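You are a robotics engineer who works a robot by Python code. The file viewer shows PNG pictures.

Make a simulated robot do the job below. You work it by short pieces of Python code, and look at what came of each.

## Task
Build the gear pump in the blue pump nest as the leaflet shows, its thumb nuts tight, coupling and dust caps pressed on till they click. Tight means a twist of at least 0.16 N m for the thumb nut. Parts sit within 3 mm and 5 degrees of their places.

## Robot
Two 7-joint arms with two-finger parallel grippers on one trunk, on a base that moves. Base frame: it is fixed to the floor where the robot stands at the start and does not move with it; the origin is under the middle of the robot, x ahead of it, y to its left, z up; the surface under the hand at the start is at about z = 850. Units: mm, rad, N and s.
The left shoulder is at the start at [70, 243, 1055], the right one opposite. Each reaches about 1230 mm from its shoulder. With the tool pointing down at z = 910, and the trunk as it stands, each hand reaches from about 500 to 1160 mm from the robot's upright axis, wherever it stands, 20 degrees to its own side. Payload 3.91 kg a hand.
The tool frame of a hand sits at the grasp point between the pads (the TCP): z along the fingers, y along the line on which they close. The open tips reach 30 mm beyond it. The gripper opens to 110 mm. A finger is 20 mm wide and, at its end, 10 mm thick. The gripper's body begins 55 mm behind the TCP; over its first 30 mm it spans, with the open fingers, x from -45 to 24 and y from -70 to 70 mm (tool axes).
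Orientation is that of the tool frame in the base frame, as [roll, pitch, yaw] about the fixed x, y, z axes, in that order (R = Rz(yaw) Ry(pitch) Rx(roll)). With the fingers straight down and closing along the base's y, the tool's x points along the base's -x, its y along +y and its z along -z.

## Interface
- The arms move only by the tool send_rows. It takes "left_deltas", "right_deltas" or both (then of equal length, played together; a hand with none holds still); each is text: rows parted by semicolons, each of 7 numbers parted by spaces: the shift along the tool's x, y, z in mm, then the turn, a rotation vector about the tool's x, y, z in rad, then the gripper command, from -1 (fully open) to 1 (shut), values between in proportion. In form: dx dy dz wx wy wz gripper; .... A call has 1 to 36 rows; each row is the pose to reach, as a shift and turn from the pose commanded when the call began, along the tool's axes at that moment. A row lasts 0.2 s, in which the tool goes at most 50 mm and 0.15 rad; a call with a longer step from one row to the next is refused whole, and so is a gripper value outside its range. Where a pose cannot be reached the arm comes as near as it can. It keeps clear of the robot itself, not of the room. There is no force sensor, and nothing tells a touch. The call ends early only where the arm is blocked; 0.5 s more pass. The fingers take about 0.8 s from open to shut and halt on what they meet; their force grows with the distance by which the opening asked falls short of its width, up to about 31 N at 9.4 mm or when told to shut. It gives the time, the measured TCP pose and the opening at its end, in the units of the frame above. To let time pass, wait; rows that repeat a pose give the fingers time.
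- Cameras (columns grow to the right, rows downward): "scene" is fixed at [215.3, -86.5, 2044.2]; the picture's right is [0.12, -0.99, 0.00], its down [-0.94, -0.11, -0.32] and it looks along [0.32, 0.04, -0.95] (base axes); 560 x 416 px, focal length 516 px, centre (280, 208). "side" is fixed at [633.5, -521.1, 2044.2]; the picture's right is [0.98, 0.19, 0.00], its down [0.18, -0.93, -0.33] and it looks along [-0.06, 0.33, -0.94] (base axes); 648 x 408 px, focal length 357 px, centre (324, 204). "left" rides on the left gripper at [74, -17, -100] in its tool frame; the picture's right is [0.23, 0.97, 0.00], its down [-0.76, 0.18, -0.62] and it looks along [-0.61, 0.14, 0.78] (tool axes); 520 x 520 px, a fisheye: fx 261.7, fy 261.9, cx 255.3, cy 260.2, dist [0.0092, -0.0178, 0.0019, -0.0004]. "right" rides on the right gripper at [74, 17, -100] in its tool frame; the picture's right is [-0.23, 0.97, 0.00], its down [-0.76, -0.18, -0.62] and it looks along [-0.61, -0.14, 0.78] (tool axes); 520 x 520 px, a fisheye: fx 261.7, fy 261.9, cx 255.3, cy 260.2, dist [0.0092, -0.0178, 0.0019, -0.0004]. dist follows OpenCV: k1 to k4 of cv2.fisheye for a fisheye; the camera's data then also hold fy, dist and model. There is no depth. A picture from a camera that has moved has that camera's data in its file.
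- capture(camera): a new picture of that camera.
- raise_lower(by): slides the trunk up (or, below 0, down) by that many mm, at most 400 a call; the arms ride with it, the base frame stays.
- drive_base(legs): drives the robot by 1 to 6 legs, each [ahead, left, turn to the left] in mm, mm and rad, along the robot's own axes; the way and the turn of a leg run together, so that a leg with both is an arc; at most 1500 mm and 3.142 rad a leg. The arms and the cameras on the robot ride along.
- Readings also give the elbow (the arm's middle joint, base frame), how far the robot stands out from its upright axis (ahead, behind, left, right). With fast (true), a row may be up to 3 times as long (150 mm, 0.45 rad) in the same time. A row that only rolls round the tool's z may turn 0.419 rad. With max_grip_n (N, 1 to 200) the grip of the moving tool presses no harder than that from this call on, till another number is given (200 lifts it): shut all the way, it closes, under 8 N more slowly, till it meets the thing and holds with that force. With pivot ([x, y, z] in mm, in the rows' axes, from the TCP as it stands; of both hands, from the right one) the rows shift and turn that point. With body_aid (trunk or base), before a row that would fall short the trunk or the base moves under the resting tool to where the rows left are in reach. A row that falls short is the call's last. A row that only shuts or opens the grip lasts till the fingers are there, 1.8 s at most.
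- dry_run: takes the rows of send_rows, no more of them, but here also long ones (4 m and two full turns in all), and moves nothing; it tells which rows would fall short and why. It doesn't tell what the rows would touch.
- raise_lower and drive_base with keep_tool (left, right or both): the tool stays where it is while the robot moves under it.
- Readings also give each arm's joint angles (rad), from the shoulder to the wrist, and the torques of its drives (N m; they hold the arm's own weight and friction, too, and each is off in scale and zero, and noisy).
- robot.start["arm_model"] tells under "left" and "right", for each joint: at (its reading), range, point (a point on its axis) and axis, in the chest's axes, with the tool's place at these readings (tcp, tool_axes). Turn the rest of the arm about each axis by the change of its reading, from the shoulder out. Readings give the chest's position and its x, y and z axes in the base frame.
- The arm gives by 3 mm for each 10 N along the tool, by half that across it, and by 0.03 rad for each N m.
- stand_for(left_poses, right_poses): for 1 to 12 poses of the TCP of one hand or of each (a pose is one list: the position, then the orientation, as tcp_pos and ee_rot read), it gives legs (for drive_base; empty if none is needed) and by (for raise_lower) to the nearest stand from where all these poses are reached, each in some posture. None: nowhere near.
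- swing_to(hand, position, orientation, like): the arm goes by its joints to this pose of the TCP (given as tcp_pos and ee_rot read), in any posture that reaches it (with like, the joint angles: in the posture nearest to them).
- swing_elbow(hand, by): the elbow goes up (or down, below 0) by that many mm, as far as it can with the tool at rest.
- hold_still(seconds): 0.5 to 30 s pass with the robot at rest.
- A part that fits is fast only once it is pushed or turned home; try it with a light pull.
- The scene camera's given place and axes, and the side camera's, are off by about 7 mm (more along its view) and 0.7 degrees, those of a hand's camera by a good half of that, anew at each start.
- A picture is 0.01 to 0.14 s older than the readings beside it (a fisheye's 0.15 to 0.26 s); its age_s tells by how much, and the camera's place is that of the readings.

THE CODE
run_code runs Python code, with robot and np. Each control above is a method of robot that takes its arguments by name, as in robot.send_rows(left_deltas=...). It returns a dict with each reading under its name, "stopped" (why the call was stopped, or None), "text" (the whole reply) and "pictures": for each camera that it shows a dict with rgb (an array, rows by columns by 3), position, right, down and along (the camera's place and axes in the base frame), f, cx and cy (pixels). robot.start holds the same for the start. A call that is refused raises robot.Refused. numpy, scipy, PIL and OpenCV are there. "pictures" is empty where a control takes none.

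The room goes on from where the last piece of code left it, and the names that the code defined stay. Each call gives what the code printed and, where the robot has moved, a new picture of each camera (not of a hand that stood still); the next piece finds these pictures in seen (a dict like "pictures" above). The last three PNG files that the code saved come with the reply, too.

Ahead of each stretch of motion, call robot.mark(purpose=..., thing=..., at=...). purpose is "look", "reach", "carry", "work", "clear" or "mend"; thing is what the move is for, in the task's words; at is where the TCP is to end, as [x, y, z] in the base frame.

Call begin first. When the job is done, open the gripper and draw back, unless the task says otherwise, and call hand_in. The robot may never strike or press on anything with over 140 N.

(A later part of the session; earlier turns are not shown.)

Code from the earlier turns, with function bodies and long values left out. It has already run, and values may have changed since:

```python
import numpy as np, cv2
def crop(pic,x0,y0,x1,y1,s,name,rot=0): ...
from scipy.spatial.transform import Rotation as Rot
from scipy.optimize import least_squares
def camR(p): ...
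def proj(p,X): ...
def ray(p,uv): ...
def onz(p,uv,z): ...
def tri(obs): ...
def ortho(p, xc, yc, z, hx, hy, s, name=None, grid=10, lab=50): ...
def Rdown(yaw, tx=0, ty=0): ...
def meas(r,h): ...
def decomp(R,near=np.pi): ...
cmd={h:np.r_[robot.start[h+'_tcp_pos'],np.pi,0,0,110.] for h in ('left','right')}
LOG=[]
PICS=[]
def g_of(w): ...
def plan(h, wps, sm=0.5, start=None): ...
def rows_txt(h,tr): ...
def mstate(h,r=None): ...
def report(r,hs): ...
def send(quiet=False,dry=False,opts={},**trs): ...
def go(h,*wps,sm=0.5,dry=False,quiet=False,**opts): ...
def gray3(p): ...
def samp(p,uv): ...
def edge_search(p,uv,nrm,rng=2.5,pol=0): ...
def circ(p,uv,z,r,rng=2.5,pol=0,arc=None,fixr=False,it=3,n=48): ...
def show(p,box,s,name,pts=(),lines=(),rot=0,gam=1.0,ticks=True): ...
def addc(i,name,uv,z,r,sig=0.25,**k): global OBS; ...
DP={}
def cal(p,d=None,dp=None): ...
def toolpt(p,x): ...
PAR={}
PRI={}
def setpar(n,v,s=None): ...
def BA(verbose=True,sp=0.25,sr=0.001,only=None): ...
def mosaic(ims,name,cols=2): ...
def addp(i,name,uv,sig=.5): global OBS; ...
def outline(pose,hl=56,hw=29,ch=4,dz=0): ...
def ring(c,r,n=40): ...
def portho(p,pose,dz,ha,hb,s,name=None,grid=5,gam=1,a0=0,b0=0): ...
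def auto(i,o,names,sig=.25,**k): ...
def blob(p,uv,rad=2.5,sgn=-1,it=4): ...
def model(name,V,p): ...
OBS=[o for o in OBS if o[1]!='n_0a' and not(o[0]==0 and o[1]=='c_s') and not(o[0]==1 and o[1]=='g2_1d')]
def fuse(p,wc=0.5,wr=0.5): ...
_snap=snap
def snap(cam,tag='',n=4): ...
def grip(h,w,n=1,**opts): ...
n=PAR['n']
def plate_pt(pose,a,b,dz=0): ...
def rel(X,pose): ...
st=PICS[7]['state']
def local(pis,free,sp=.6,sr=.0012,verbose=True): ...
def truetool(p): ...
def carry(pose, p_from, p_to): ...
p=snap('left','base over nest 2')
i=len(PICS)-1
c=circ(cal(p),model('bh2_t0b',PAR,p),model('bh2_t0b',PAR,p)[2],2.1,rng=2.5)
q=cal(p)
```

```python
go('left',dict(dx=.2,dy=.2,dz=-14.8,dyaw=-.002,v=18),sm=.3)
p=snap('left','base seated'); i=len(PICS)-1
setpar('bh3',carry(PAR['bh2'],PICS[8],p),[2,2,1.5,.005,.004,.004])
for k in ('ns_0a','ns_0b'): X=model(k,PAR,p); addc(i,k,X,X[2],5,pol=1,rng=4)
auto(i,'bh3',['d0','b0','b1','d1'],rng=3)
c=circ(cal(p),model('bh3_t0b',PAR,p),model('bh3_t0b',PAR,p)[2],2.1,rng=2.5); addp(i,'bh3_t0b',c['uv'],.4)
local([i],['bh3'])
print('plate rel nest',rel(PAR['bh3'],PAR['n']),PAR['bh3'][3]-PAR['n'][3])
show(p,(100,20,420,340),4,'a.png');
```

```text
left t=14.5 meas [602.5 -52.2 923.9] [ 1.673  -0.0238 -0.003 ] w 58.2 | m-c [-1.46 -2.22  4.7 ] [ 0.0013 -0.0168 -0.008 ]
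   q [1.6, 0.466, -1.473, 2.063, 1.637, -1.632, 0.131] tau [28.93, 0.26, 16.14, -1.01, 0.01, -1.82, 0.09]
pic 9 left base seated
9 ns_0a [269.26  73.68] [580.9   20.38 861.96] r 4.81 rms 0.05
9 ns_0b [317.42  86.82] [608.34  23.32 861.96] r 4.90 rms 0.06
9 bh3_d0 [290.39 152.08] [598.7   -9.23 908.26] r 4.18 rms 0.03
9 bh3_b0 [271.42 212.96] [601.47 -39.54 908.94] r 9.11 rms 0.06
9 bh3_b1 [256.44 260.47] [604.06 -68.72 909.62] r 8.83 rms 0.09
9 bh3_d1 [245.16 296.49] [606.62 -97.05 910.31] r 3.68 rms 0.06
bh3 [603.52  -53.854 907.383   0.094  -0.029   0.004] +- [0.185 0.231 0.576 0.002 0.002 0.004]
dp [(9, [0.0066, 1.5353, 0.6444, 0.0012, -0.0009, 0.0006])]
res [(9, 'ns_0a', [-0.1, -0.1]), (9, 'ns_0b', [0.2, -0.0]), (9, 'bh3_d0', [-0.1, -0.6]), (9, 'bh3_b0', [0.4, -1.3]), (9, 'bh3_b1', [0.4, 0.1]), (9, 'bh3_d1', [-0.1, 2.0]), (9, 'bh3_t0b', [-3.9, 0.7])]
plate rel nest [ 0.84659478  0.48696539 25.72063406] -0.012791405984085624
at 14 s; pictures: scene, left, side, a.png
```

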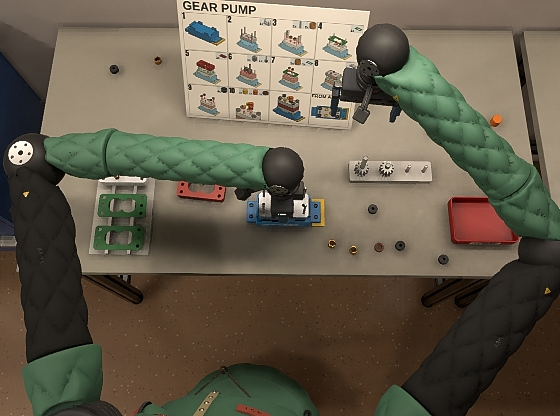

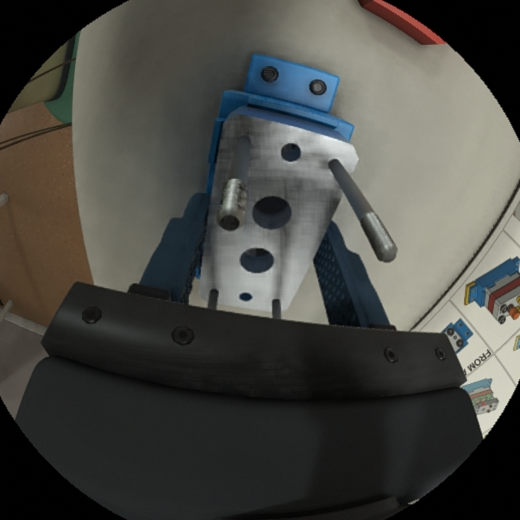

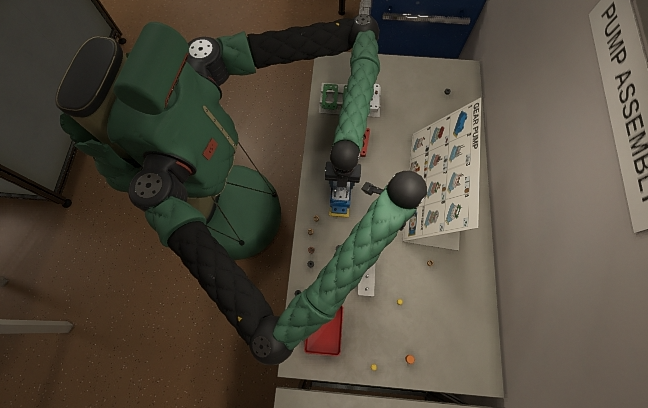

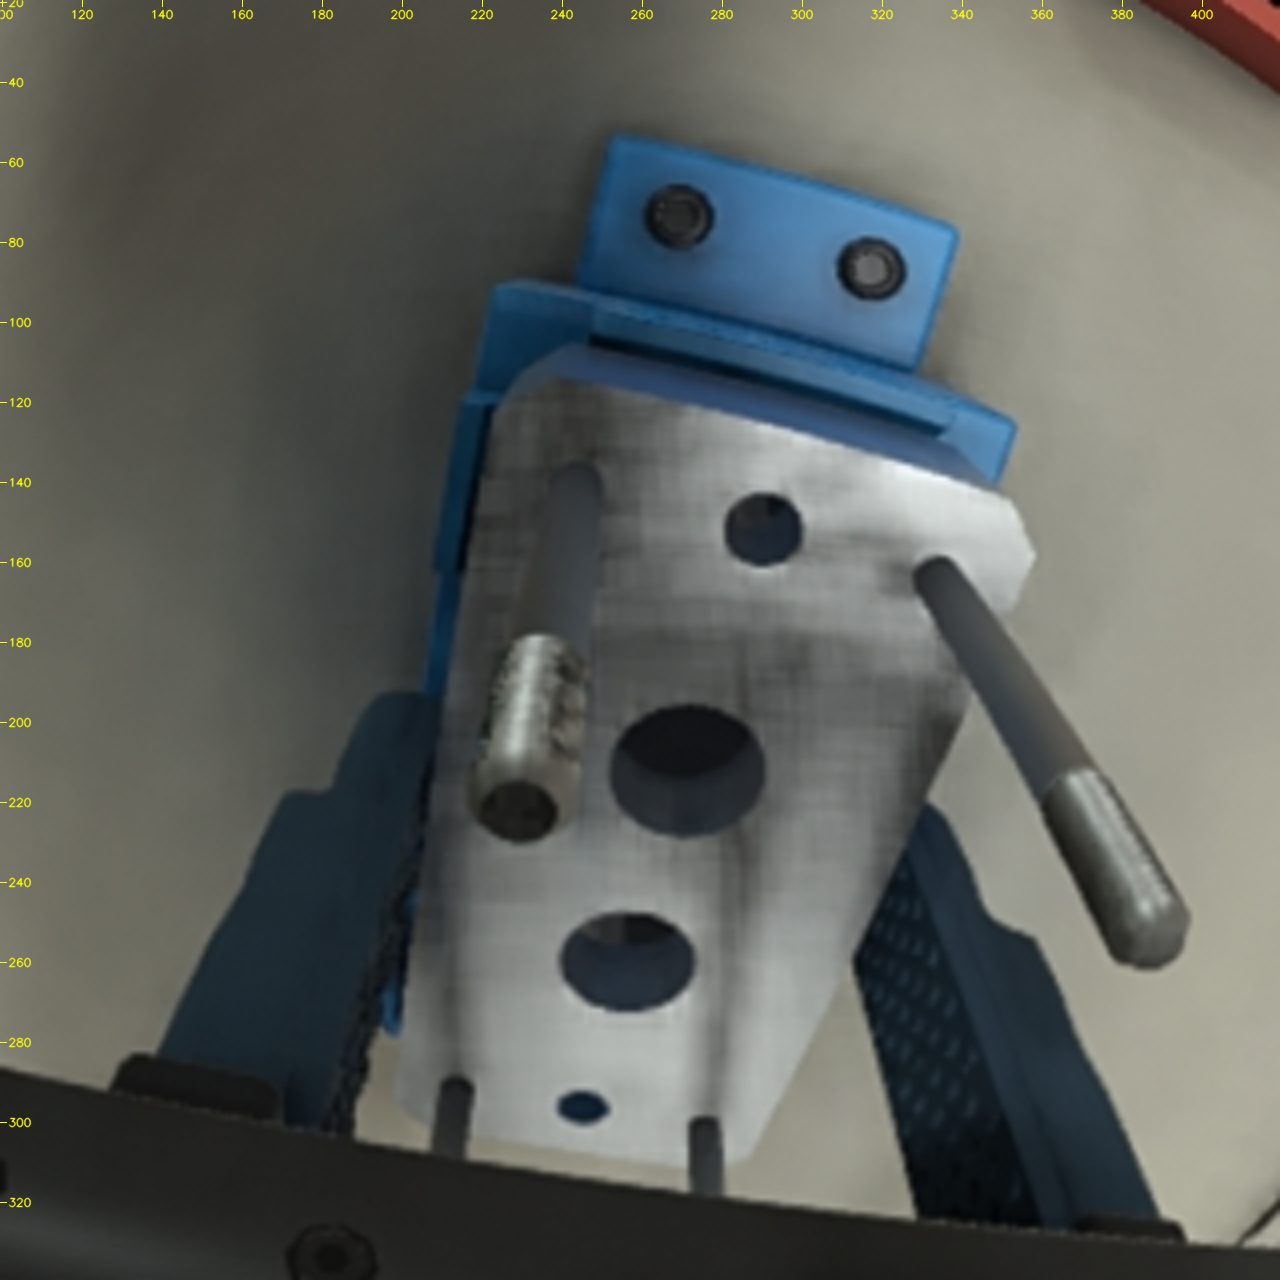

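```python
i=9; p=PICS[i]
setpar('bh3',PAR['bh3'],[5,5,5,.05,.2,.2])
addp(i,'bh3_t0a',(228.8,222.2),.5); addp(i,'bh3_t0b',(386.7,255.5),1.)
addp(i,'nc_0a',(223.3,89.5)); addp(i,'nc_0b',(354.3,124.3))
for _ in range(2):
    local([i],['bh3'],verbose=False)
    for k,r in (('d0',4),('b0',9.1),('b1',9.1),('d1',4)):
        X=model('bh3_'+k,PAR,p); c=circ(cal(p),X,X[2],r,rng=3); addp(i,'bh3_'+k,c['uv'],.3)
local([i],['bh3'])
B=PAR['bh3']
for a,b_ in ((-57,-24),(-57,24),(-52,-29),(-52,29),(-27,-29),(-27,29),(57,-24),(57,24),(50,-29),(50,29)): print((a,b_),np.round(rel(plate_pt(B,a,b_,-24),PAR['n']),2))
q=cal(p)
show(p,(200,70,370,190),8,'a.png',gam=.7);
show(p,(200,70,370,190),8,'b.png',gam=.7,lines=[proj(q,outline(B,57,29,5,0)),(proj(q,outline(B,57,29,5,-24)),1),(proj(q,outline(PAR['n'],58,30,0.1,10)),2)]);
mosaic([portho(cal(PICS[k]),PAR['n'],10,15,42,16,a0=-60,gam=.7,grid=2) for k in (7,8,9)],'c.png',3)
```

```text
bh3 [602.881 -53.111 909.914   0.102   0.038   0.002] +- [0.173 0.198 0.498 0.002 0.002 0.003]
dp [(9, [0.0232, 1.3579, 0.9929, 0.001, 0.0, 0.0])]
res [(9, 'ns_0a', [-0.0, -0.4]), (9, 'ns_0b', [0.2, -0.3]), (9, 'bh3_t0a', [-0.0, -0.2]), (9, 'bh3_t0b', [0.8, 0.6]), (9, 'nc_0a', [-0.4, 1.6]), (9, 'nc_0b', [0.0, 1.4]), (9, 'bh3_d0', [-0.1, 0.2]), (9, 'bh3_b0', [-0.1, -0.0]), (9, 'bh3_b1', [0.0, 0.0]), (9, 'bh3_d1', [0.1, -0.1])]
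(-57, -24) [-57.98 -23.74   6.34]
(-57, 24) [-57.74  24.26   6.44]
(-52, -29) [-53.   -28.76   6.15]
(-52, 29) [-52.72  29.24   6.27]
(-27, -29) [-28.   -28.88   5.21]
(-27, 29) [-27.72  29.12   5.33]
(57, -24) [ 56.02 -24.29   2.06]
(57, 24) [56.25 23.71  2.16]
(50, -29) [ 49.   -29.26   2.31]
(50, 29) [49.28 28.74  2.43]
at 14 s; pictures: a.png, b.png, c.png
```

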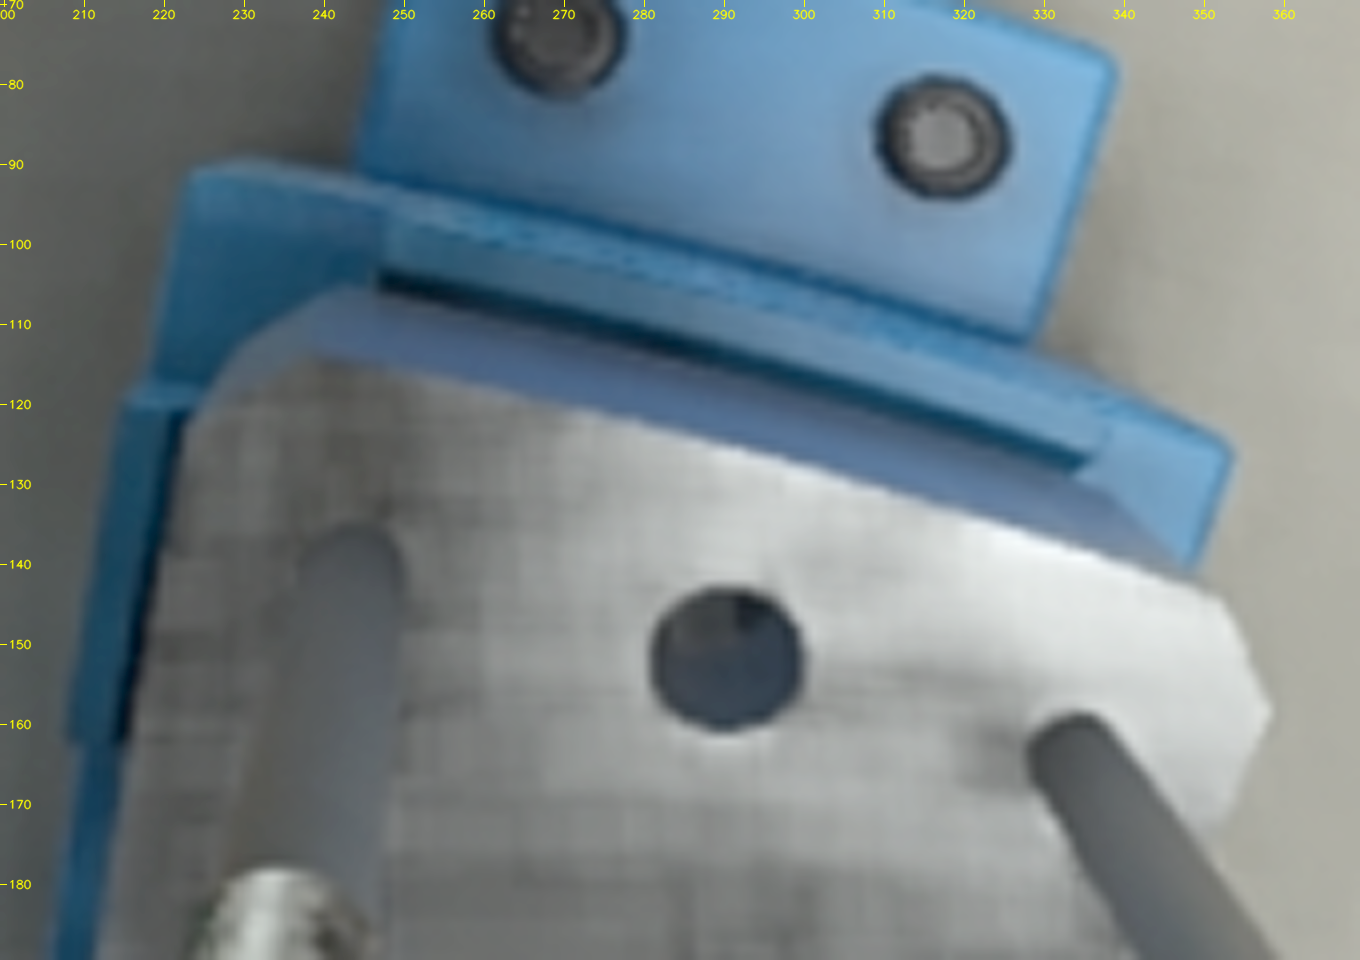

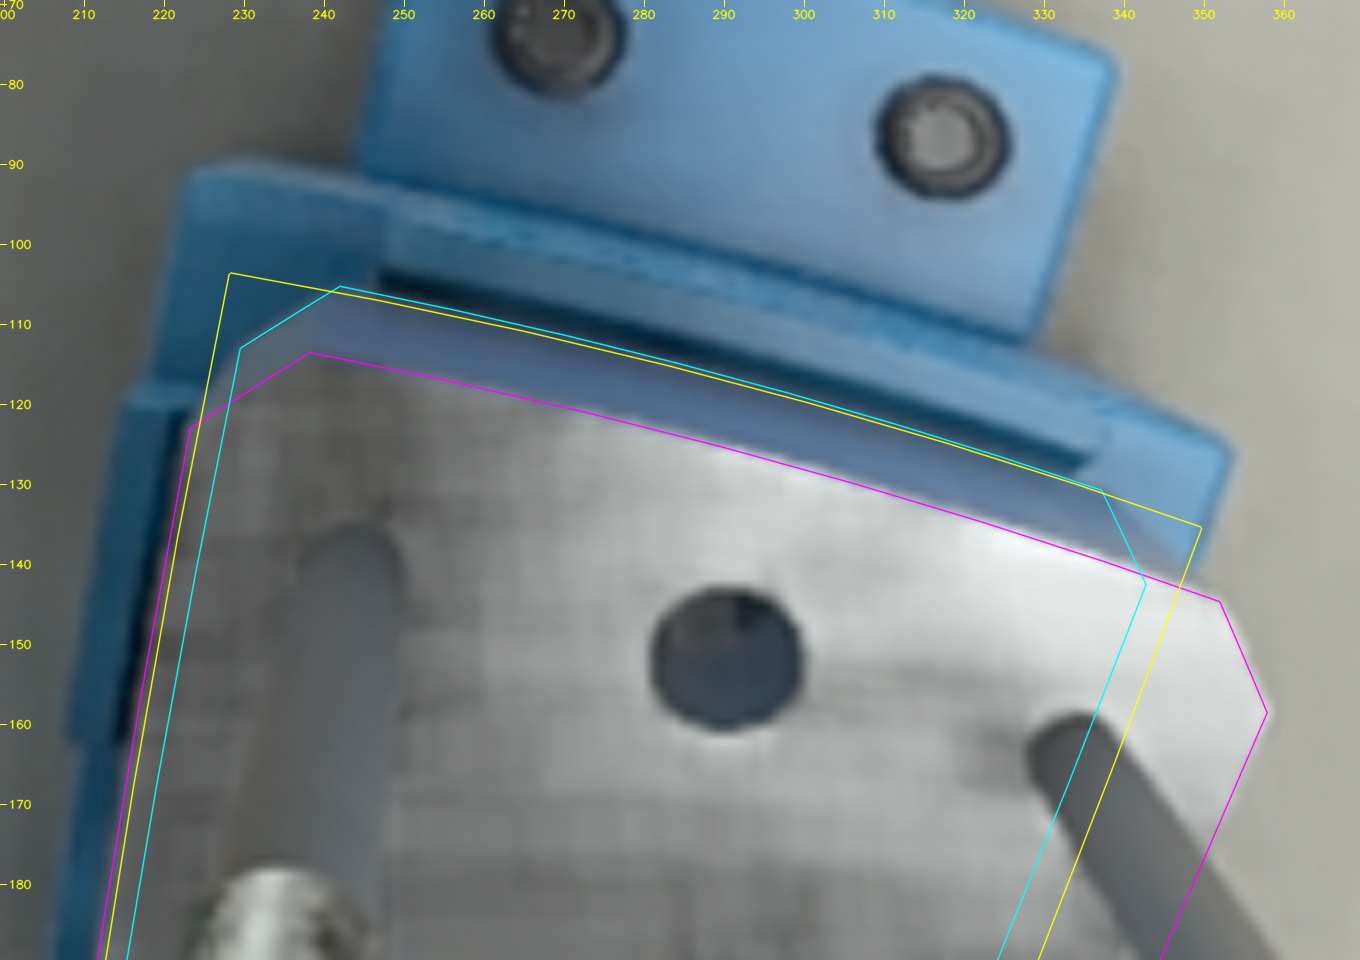

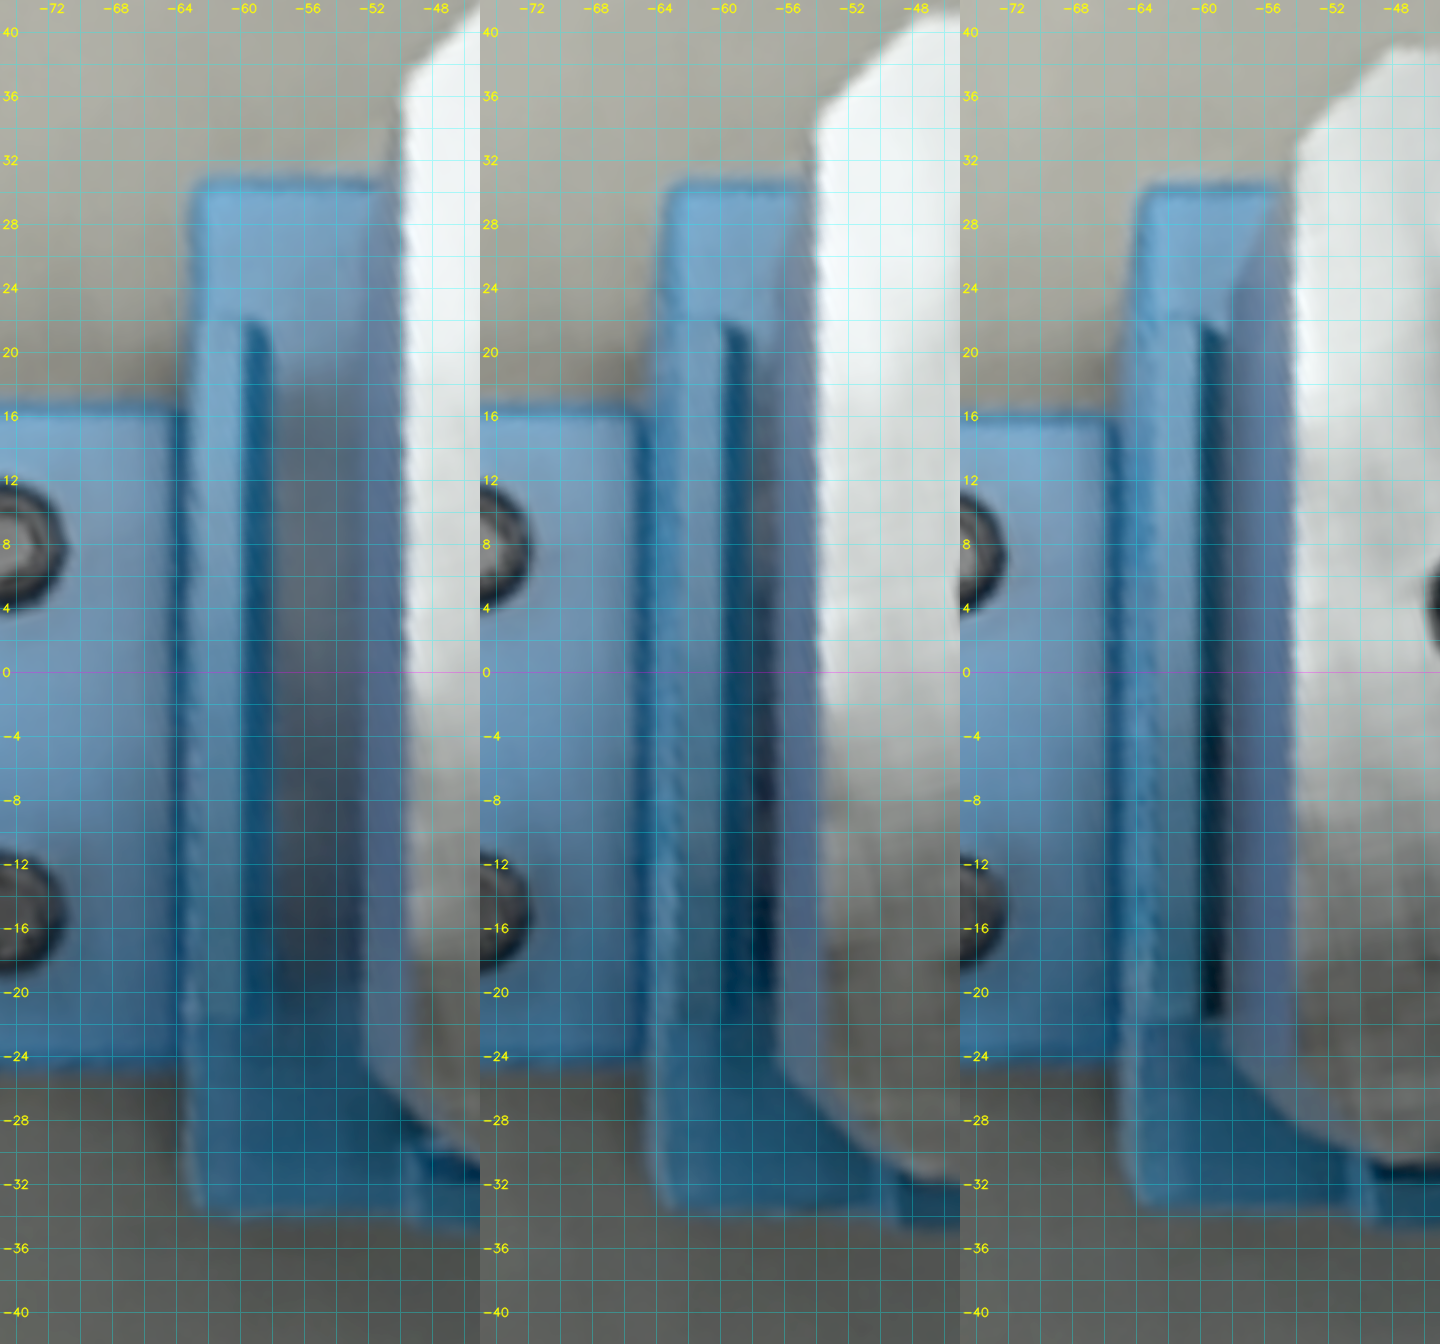

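```python
def flow(i,j,boxes):
    g0=cv2.cvtColor(PICS[i]['rgb'],cv2.COLOR_RGB2GRAY); g1=cv2.cvtColor(PICS[j]['rgb'],cv2.COLOR_RGB2GRAY); out=[]
    for (x0,y0,x1,y1),fn in boxes:
        m=np.zeros_like(g0); m[y0:y1,x0:x1]=255
        f=cv2.goodFeaturesToTrack(g0,25,.03,5,mask=m)
        X=fn(cal(PICS[i]),f[:,0]); g=proj(cal(PICS[j],None,np.zeros(6)),X).astype(np.float32)
        f1,st,er=cv2.calcOpticalFlowPyrLK(g0,g1,f,g[:,None].copy(),winSize=(13,13),maxLevel=1,flags=cv2.OPTFLOW_USE_INITIAL_FLOW)
        d=(f1[:,0]-g)[st[:,0]>0]; print((x0,y0),len(d),np.round(np.median(d,0),2),np.round(np.percentile(d,75,axis=0)-np.percentile(d,25,axis=0),2))
def onleaf(p,uv):
    d=ray(p,uv); nn=np.array([-.7,0,.7]); t=((np.array([838,0,850])-p['position'])@nn)/(d@nn); return p['position']+d*t[:,None]
bx=[((10,170,80,300),lambda p,u:onz(p,u,0)),((20,120,70,150),lambda p,u:onz(p,u,200)),((440,250,505,400),onleaf),((380,5,440,50),lambda p,u:onz(p,u,850))]
flow(7,8,bx); flow(8,9,bx)
for i in (7,8,9): print(np.round(PICS[i]['cmd'],4),np.round(PICS[i]['raw'][2],4),np.round(PICS[i]['state'],4),np.round(truetool(PICS[i])[0],2))
mosaic([PICS[8]['rgb'],PICS[9]['rgb']],'a.png')
s=snap('scene','plate in nest'); d=snap('side','plate in nest'); r_=snap('right','plate in nest')
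mosaic([show(s,(240,175,330,240),10,None),show(d,(315,150,370,225),9,None)],'b.png'); show(r_,(245,0,410,60),8,'c.png');
```

```text
(10, 170) 25 [-0.2  -0.57] [0.49 0.31]
(20, 120) 23 [ 1.   -1.09] [3.18 0.75]
(440, 250) 25 [ 0.06 -0.37] [0.16 0.39]
(380, 5) 10 [ 0.05 -1.13] [0.24 0.35]
(10, 170) 25 [-11.31   6.6 ] [13.72 10.31]
(20, 120) 23 [0.82 4.63] [6.36 1.17]
(440, 250) 25 [0.95 2.36] [0.66 0.81]
(380, 5) 11 [-2.16  3.31] [26.12 20.92]
[604.0577 -54.3807 938.       1.6777   0.       0.       0.    ] [604.     -55.4    937.4      1.68     0.0064  -0.0029  57.7   ] [603.2497 -55.6115 937.7234   1.6787   0.0059  -0.0025  57.7   ] [603.12 -56.4  937.8 ]
[603.7577 -50.1807 934.       1.6737  -0.007    0.005    0.    ] [602.7    -50.5    934.2      1.679   -0.0016   0.0055  57.7   ] [602.2713 -51.2567 933.9346   1.6778  -0.0028   0.0054  57.7   ] [602.67 -52.34 933.97]
[603.9577 -49.9807 919.2      1.6717  -0.007    0.005    0.    ] [602.5    -52.2    923.9      1.673   -0.0238  -0.003   58.2   ] [602.543  -52.4089 924.1912   1.6727  -0.0239  -0.0017  58.2   ] [602.57 -51.05 925.18]
pic 10 scene plate in nest
pic 11 side plate in nest
pic 12 right plate in nest
at 14 s; pictures: a.png, b.png, c.png
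```

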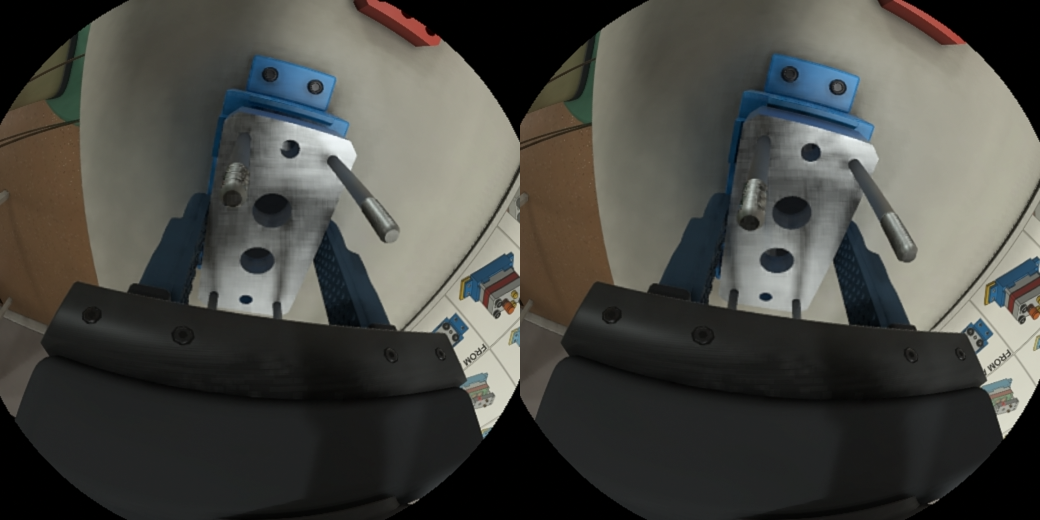

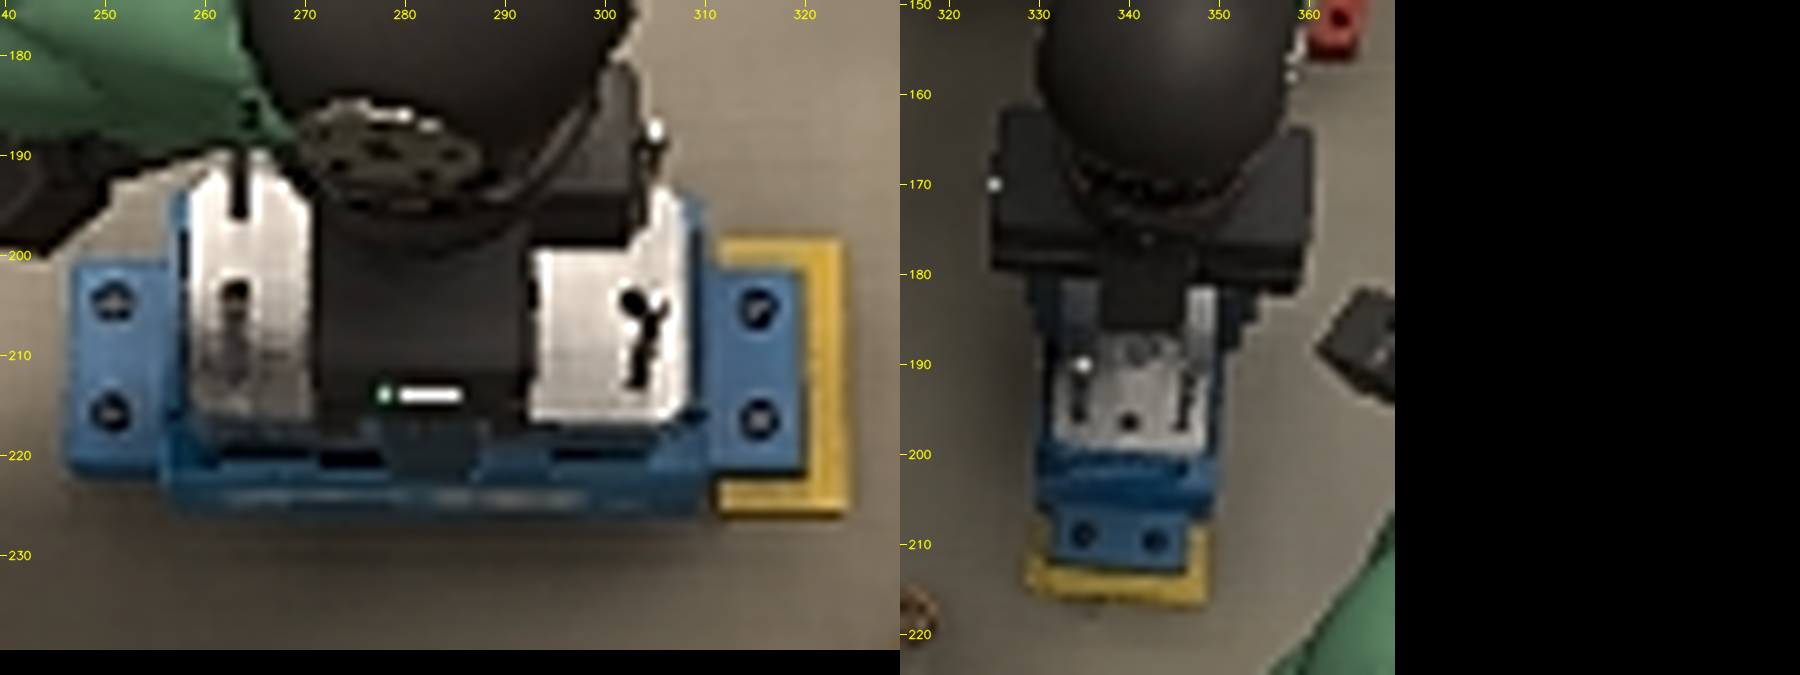

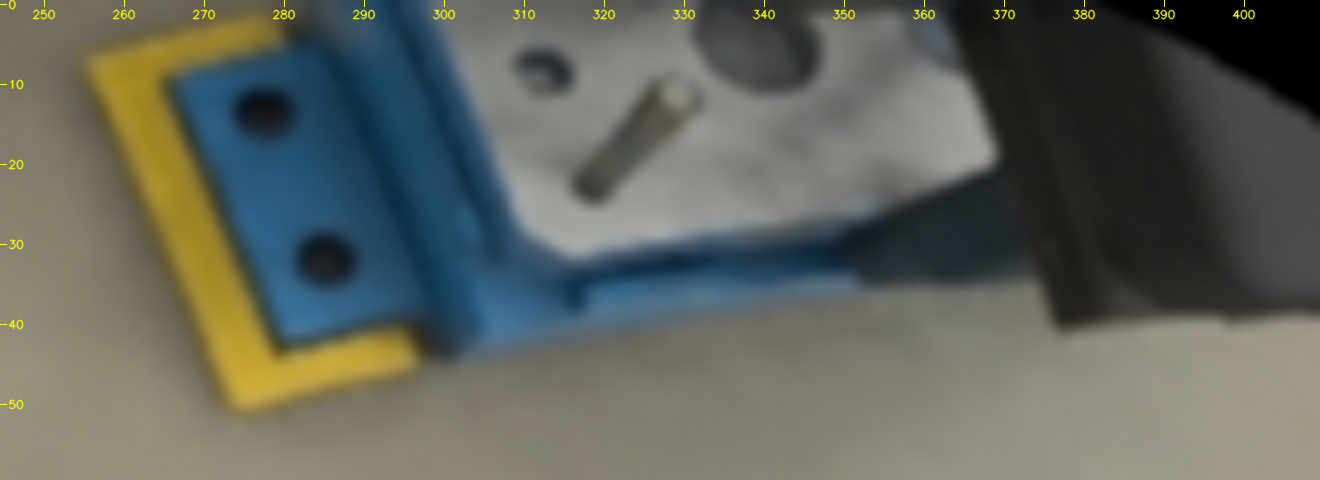

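```python
def track(i,j,boxes,half=7,rng=9):
    pi,pj=cal(PICS[i]),cal(PICS[j]); g0=cv2.cvtColor(PICS[i]['rgb'],cv2.COLOR_RGB2GRAY); g1=cv2.cvtColor(PICS[j]['rgb'],cv2.COLOR_RGB2GRAY).astype(np.float32); out=[]
    for (x0,y0,x1,y1),fn in boxes:
        m=np.zeros_like(g0); m[y0:y1,x0:x1]=255
        for f in cv2.goodFeaturesToTrack(g0,14,.05,7,mask=m)[:,0]:
            X=fn(pi,f[None])[0]; g=proj(pj,X)
            yy,xx=np.mgrid[-half:half+1,-half:half+1]; uv=proj(pi,fn(pj,np.stack([xx+g[0],yy+g[1]],-1).reshape(-1,2))).reshape(xx.shape+(2,)).astype(np.float32)
            T=cv2.remap(g0.astype(np.float32),uv[...,0],uv[...,1],cv2.INTER_CUBIC)
            S_=cv2.getRectSubPix(g1,(2*(half+rng)+1,)*2,(float(g[0]),float(g[1]))); C=cv2.matchTemplate(S_,T,cv2.TM_CCOEFF_NORMED)
            a,b_=np.unravel_index(C.argmax(),C.shape)
            if C.max()<.8 or min(a,b_)==0 or max(a,b_)==2*rng: continue
            sub=lambda l,c,r:.5*(l-r)/(l-2*c+r)
            out.append((X,g+[b_-rng+sub(*C[a,b_-1:b_+2]),a-rng+sub(*C[a-1:a+2,b_])],f))
    return out
bx2=[((15,185,70,300),lambda p,u:onz(p,u,0)),((440,250,500,390),onleaf),((385,10,440,50),lambda p,u:onz(p,u,850))]
for i,j in ((7,8),(8,9)):
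    T=track(i,j,bx2); X=np.array([t[0] for t in T]+[model(k,PAR,p) for k in ('ns_0a','ns_0b')]*3); U=np.array([t[1] for t in T]+[[o[2] for o in OBS if o[0]==j and o[1]==k][0] for k in ('ns_0a','ns_0b')]*3)
    s=least_squares(lambda d:(proj(cal(PICS[j],None,d),X)-U).ravel(),np.zeros(6),loss='cauchy',f_scale=.3,x_scale='jac'); print(i,j,len(T),np.round(s.x,4),np.round(s.fun,1).tolist())
```

```text
7 8 29 [ 0.6716 -1.1478  0.332  -0.0001  0.0015  0.0019] [0.1, -0.0, 0.1, 0.0, 0.2, 0.2, 0.1, -0.0, 0.0, 0.1, -0.1, -0.0, -0.1, 0.4, -0.1, -0.1, 0.1, 0.1, 0.1, -0.3, 0.1, -0.2, 0.1, -0.1, -0.0, -0.3, -0.0, -0.3, -0.9, 5.1, -0.2, 0.5, 0.0, -0.1, -0.2, 0.3, -1.9, 1.6, -0.3, 0.2, -2.4, 1.2, 0.1, -0.1, 0.1, 0.0, -0.1, 0.1, -0.0, 0.3, 0.6, -0.1, 0.1, 0.0, 0.1, -0.0, 0.3, -0.0, -0.0, -0.0, -0.0, -0.0, -0.0, -0.0, -0.0, -0.0, -0.0, -0.0, -0.0, -0.0]
8 9 29 [ 0.2057  0.3221 -0.5481  0.0206  0.0061 -0.0021] [0.0, 0.1, 0.1, 0.0, 0.2, -0.0, -0.0, 0.1, 0.0, 0.1, -0.0, 0.0, 0.1, 0.1, 0.1, 0.1, 0.1, -0.1, -0.1, -0.1, 0.1, 0.0, -0.1, -0.2, -0.2, -0.1, -0.0, -0.1, 4.0, 5.8, -0.2, -0.2, 0.0, 0.0, 0.0, 0.0, -0.1, 0.1, 0.7, -0.8, -0.3, 0.3, -0.5, 0.5, -0.1, -0.0, -0.1, 0.1, 2.3, -0.2, -7.1, -7.6, 0.8, 0.1, 1.9, -0.8, 0.0, -6.8, -0.1, -0.0, 0.2, -0.0, -0.1, -0.0, 0.2, -0.0, -0.1, -0.0, 0.2, -0.0]
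at 14 s; pictures: none, as the robot has not moved
```

```python
dp9=s.x.copy(); DP[id(PICS[9])]=dp9
def fitobj(i,name,obsn=None):
    p=PICS[i]; q=cal(p); oo=[o for o in OBS if o[0]==i and o[1].startswith(name+'_')]
    def res(x):
        V=dict(PAR); V[name]=x
        return np.r_[((proj(q,np.array([model(o[1],V,p) for o in oo]))-np.array([o[2] for o in oo]))/np.array([o[3] for o in oo])[:,None]).ravel(),(x-PRI[name][0])/PRI[name][1]]
    s=least_squares(res,PAR[name],x_scale='jac',loss='soft_l1'); PAR[name]=s.x; print(name,np.round(s.x,3),np.round(s.fun,1))
fitobj(9,'bh3'); B=PAR['bh3']
for a,b_ in ((-57,-24),(-57,24),(-52,-29),(-52,29),(57,-24),(57,24),(50,-29),(50,29),(0,0)): print((a,b_),np.round(rel(plate_pt(B,a,b_,-24),PAR['n']),2))
print(truetool(PICS[9])[0],decomp(truetool(PICS[9])[1],1.6))
addc(12,'ns_1a',(277.5,13.6),862,5,pol=1); addc(12,'ns_1b',(285.2,31.9),862,5,pol=1); local([12],[])
for k in (10,11,12):
    q=cal(PICS[k]); print(k,[np.round(proj(q,model('bh3_'+f,PAR,p)),1) for f in ('d1','t1b','t1a','1b','1a')])
```

```text
bh3 [602.984 -53.894 908.265   0.099   0.057   0.008] [-0.1 -0.3  0.8  0.6 -0.2  0.4 -0.2 -0.1  0.1  0.1  0.2 -0.3 -0.1 -0.   0.2  0.1  0.4  0. ]
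(-57, -24) [-57.73 -23.67   5.94]
(-57, 24) [-57.38  24.33   5.85]
(-52, -29) [-52.77 -28.71   5.66]
(-52, 29) [-52.35  29.29   5.55]
(57, -24) [ 56.27 -24.5   -0.65]
(57, 24) [56.61 23.5  -0.74]
(50, -29) [ 49.23 -29.44  -0.23]
(50, 29) [49.65 28.55 -0.34]
(0, 0) [-0.56 -0.08  2.6 ]
[602.74871143 -52.08677507 923.64304805] [ 1.67060297 -0.00332449  0.00444365]
12 ns_1a [277.58  13.72] [ 596.55 -130.25  862.  ] r 4.54 rms 0.07
12 ns_1b [285.22  32.16] [ 624.2  -127.32  862.  ] r 4.61 rms 0.12
dp [(12, [0.4917, -0.5727, -0.1777, -0.0006, -0.0006, 0.0002])]
res [(12, 'ns_1a', [-0.1, 0.0]), (12, 'ns_1b', [-0.0, 0.1])]
10 [array([303.5, 205. ]), array([306.3, 187.8]), array([306.4, 204.5]), array([303.5, 197. ]), array([303.5, 213. ])]
11 [array([340. , 196.8]), array([346.8, 191.9]), array([334.7, 190.9]), array([345.8, 197.3]), array([334.3, 196.3])]
12 [array([312.1,   9.4]), array([329.3,  12.6]), array([314.4, -21.6]), array([317.9,  24.1]), array([306.1,  -4.7])]
at 14 s; pictures: none, as the robot has not moved
```

```python
robot.mark(purpose='mend',thing='base plate',at=[603,-51,921])
go('left',dict(dz=5,v=20),dict(dx=-.3,dy=1.3,z=929,dtx=-.057,dty=-.006,om=.12),sm=.3)
p=snap('left','base levelled'); i=len(PICS)-1
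def pnp_track(i,j,boxes,extra):
    T=track(i,j,boxes); X=np.array([t[0] for t in T]+[model(k,PAR,PICS[j]) for k in extra]*3); U=np.array([t[1] for t in T]+[[o[2] for o in OBS if o[0]==j and o[1]==k][0] for k in extra]*3)
    s=least_squares(lambda d:np.r_[(proj(cal(PICS[j],None,d),X)-U).ravel(),d[:3]/10,d[3:]*10],DP.get(id(PICS[j]),np.zeros(6)),loss='cauchy',f_scale=.3,x_scale='jac'); DP[id(PICS[j])]=s.x
    print('dp',np.round(s.x,4),'n',len(T),'inl',(np.abs(s.fun[:-6]).reshape(-1,2).max(1)<.6).sum())
for k in ('ns_0a','ns_0b'): X=model(k,PAR,p); addc(i,k,X,X[2],5,pol=1,rng=4)
pnp_track(8,i,bx2,['ns_0a','ns_0b'])
setpar('bh4',carry(PAR['bh3'],PICS[9],p),[3,3,3,.03,.1,.03])
auto(i,'bh4',['d0','b0','b1','d1'],rng=3)
X=model('bh4_t0a',PAR,p); c=circ(cal(p),X,X[2],2.1,rng=2.5); addp(i,'bh4_t0a',c['uv'],.4)
fitobj(i,'bh4'); B=PAR['bh4']
for a,b_ in ((-57,0),(57,0),(0,0)): print((a,b_),np.round(rel(plate_pt(B,a,b_,-24),PAR['n']),2))
show(p,(200,70,370,240),7,'a.png',gam=.7,pts=[c['uv']]);
```

```text
left t=16.1 meas [602.  -48.8 929. ] [ 1.6769 -0.0699 -0.0048] w 57.9 | m-c [-1.66 -0.12  0.  ] [ 0.0052 -0.0059 -0.0038]
   q [1.592, 0.487, -1.45, 2.077, 1.634, -1.602, 0.127] tau [30.53, -1.59, 22.0, 0.83, 0.1, -0.99, 0.21]
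pic 13 left base levelled
13 ns_0a [269.43  71.07] [579.83  21.66 861.96] r 4.88 rms 0.04
13 ns_0b [318.03  84.34] [607.64  24.77 861.96] r 4.98 rms 0.06
dp [ 1.0257 -0.1015 -1.2596  0.006   0.0029 -0.0038] n 27 inl 30
13 bh4_d0 [290.32 151.4 ] [598.55  -6.27 912.13] r 4.08 rms 0.03
13 bh4_b0 [271.48 212.6 ] [601.81 -36.95 912.24] r 9.18 rms 0.06
13 bh4_b1 [256.42 260.64] [604.96 -67.77 912.35] r 9.17 rms 0.06
13 bh4_d1 [245.24 297.1 ] [608.3  -98.83 912.46] r 3.97 rms 0.09
bh4 [603.277 -52.01  912.74    0.102  -0.015   0.005] [ 0.   0.1 -0.2 -0.2  0.4  0.1 -0.2 -0.  -0.   0.  -0.   0.1  0.1  0.  -0.1  0.1]
(-57, 0) [-57.66   0.52   6.24]
(57, 0) [56.34  0.03  7.92]
(0, 0) [-0.66  0.28  7.08]
at 16 s; pictures: scene, left, side, a.png
```

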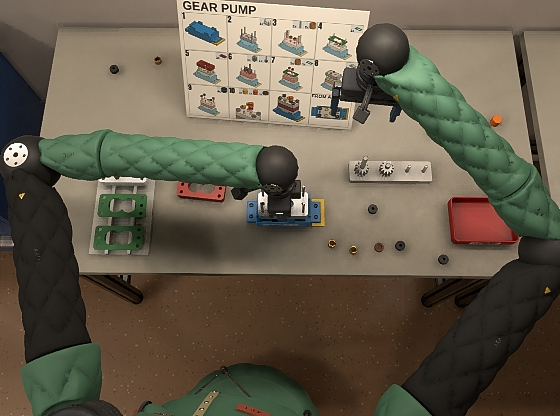

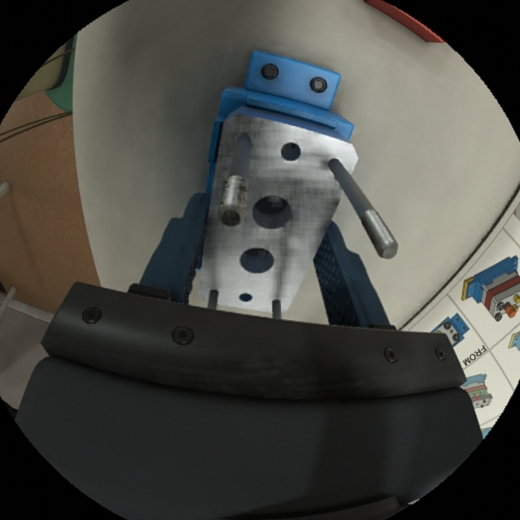

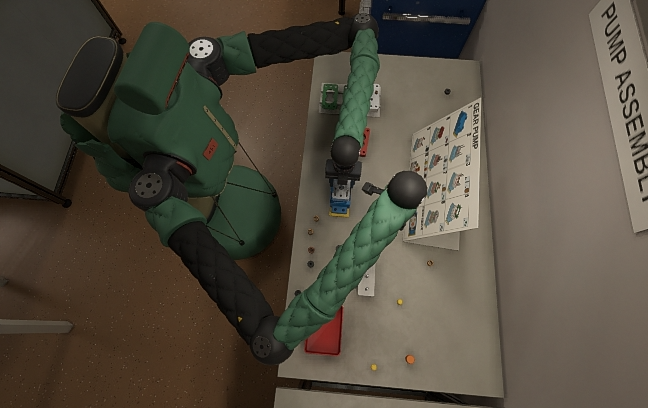

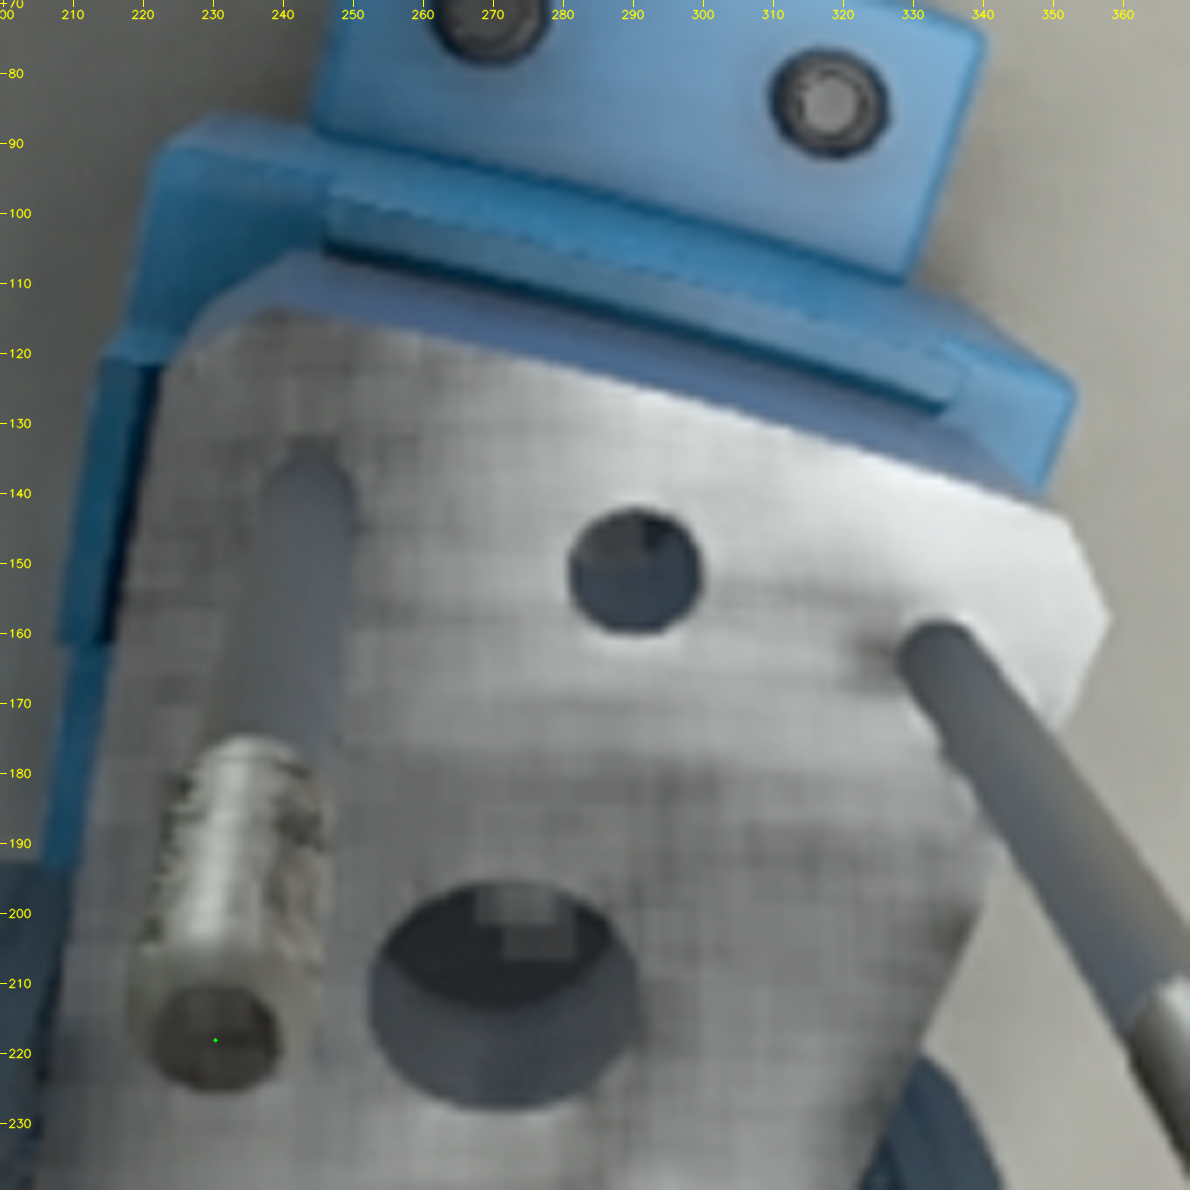

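```python
for c,r in LOG: print(r['time'],np.round(c['left'][:6],3),r['left_tcp_pos'],r['right_tcp_pos'],r['right_ee_rot'],r['chest position'],np.round(np.array(r['chest axes']).ravel()[[1,2,5]],4),r['robot x, y, heading'],r['right_joint angles'])
AM=robot.start['arm_model']
def fk(h,q):
    m=AM[h]; R=np.eye(3); t=np.zeros(3); ax=[]; pt=[]
    for a,p0,d in zip(m['axis'],m['point'],np.array(q)-m['at']):
        a=np.array(a)/np.linalg.norm(a); p0=np.array(p0); ax.append(R@a); pt.append(R@p0+t)
        Q=Rot.from_rotvec(a*d).as_matrix(); t=t+R@(p0-Q@p0); R=R@Q
    return R@np.array(m['tcp'])+t,R@np.array(m['tool_axes']).T,np.array(ax),np.array(pt)
for c,r in LOG:
    t,R,_,_=fk('left',r['left_joint angles']); A=np.array(r['chest axes']).T
    print(np.round(A@t+r['chest position']-c['left'][:3],1),np.round(t-c['left'][:3],1),np.round(decomp(A@R,c['left'][3])-c['left'][3:6],4),np.round(np.array(r['left_tcp_pos'])-c['left'][:3],1))
r_=snap('right','x'); i=len(PICS)-1
addc(i,'ns_1a',(277.5,13.6),862,5,pol=1); addc(i,'ns_1b',(285.2,31.9),862,5,pol=1);
```

```text
3.0 [ 640.    215.   1035.      2.45    0.      0.  ] [638.6, 213.4, 1033.5] [761.5, -198.8, 1104.8] [-3.141, -0.002, -3.141] [11.0, 0.2, 1053.3] [ 0.     -0.0096 -0.0005] [1.0, 0.3, 0.0] [1.602, 0.717, -1.133, 1.751, -1.464, 2.016, -2.08]
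5.8 [530.   135.   975.     1.97   0.     0.  ] [528.2, 135.3, 976.6] [760.9, -199.5, 1106.4] [-3.141, -0.002, -3.141] [9.8, -0.9, 1056.1] [ 0.     -0.0095 -0.0001] [1.0, 0.3, 0.0] [1.6, 0.717, -1.133, 1.752, -1.466, 2.012, -2.08]
7.8 [533.741 115.788 887.      2.024   0.      0.   ] [531.6, 115.7, 888.8] [760.9, -199.6, 1106.3] [-3.141, -0.002, -3.141] [10.1, -0.4, 1055.8] [ 0.     -0.0095  0.    ] [1.0, 0.3, 0.0] [1.599, 0.719, -1.133, 1.754, -1.466, 2.012, -2.08]
8.9 [533.741 115.788 887.      2.024   0.      0.   ] [531.6, 115.6, 888.6] [761.0, -199.5, 1106.3] [-3.141, -0.002, -3.141] [10.1, -0.4, 1055.8] [ 0.     -0.0096  0.    ] [1.0, 0.3, 0.0] [1.6, 0.717, -1.133, 1.752, -1.466, 2.012, -2.08]
12.2 [604.058 -54.381 938.      1.678   0.      0.   ] [604.0, -55.4, 937.4] [760.1, -199.9, 1104.5] [3.141, -0.002, -3.141] [11.5, -0.5, 1054.2] [ 0.     -0.0107  0.0015] [1.0, 0.3, 0.0] [1.602, 0.717, -1.133, 1.754, -1.464, 2.014, -2.077]
13.0 [603.758 -50.181 934.      1.674  -0.007   0.005] [602.7, -50.5, 934.2] [760.1, -199.7, 1104.6] [3.141, -0.002, -3.141] [11.5, -0.2, 1054.2] [ 0.     -0.0107  0.0014] [1.0, 0.3, 0.0] [1.602, 0.717, -1.133, 1.754, -1.464, 2.014, -2.077]
14.5 [603.958 -49.981 919.2     1.672  -0.007   0.005] [602.5, -52.2, 923.9] [759.8, -199.6, 1104.7] [3.141, -0.002, -3.141] [9.2, -2.8, 1055.4] [ 0.     -0.0099  0.0019] [1.0, 0.3, 0.0] [1.602, 0.716, -1.133, 1.754, -1.466, 2.014, -2.077]
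16.1 [603.658 -48.681 929.      1.672  -0.064  -0.001] [602.0, -48.8, 929.0] [760.1, -199.6, 1104.7] [3.141, -0.002, -3.141] [11.8, -1.9, 1055.3] [ 0.     -0.0107  0.0018] [1.0, 0.3, 0.0] [1.602, 0.717, -1.133, 1.754, -1.464, 2.014, -2.077]
[-12.4  -1.4   6.3] [  -23.4    -1.6 -1041. ] [ 0.0046 -0.0007 -0.0109] [-1.4 -1.6 -1.5]
[-12.7  -1.3   8.9] [  -21.9    -0.4 -1042.3] [-0.0004  0.0045 -0.0071] [-1.8  0.3  1.6]
[-11.7   0.1   7.3] [  -20.3     0.5 -1043.6] [-0.0016 -0.0025 -0.009 ] [-2.1 -0.1  1.8]
[-11.9   0.3   6.4] [  -20.5     0.7 -1044.5] [-0.0007 -0.0016 -0.0048] [-2.1 -0.2  1.6]
[-11.9  -0.9   6.1] [  -22.2    -0.5 -1041.8] [ 0.0008  0.0068 -0.0125] [-0.1 -1.  -0.6]
[-11.4  -0.1   6.4] [  -21.6    -0.  -1041.5] [ 0.0048  0.0057 -0.0101] [-1.1 -0.3  0.2]
[-13.   -3.4  10.8] [  -21.     -0.8 -1038.7] [-0.0001 -0.0146 -0.0144] [-1.5 -2.2  4.7]
[-10.4  -1.6   7.7] [  -20.9     0.1 -1041.3] [ 0.0026 -0.0076 -0.014 ] [-1.7 -0.1  0. ]
pic 14 right x
14 ns_1a [277.4  13.6] [ 596.59 -130.44  862.  ] r 4.48 rms 0.11
14 ns_1b [285.17  32.12] [ 624.39 -127.39  862.  ] r 4.66 rms 0.09
at 16 s; pictures: none, as the robot has not moved
```

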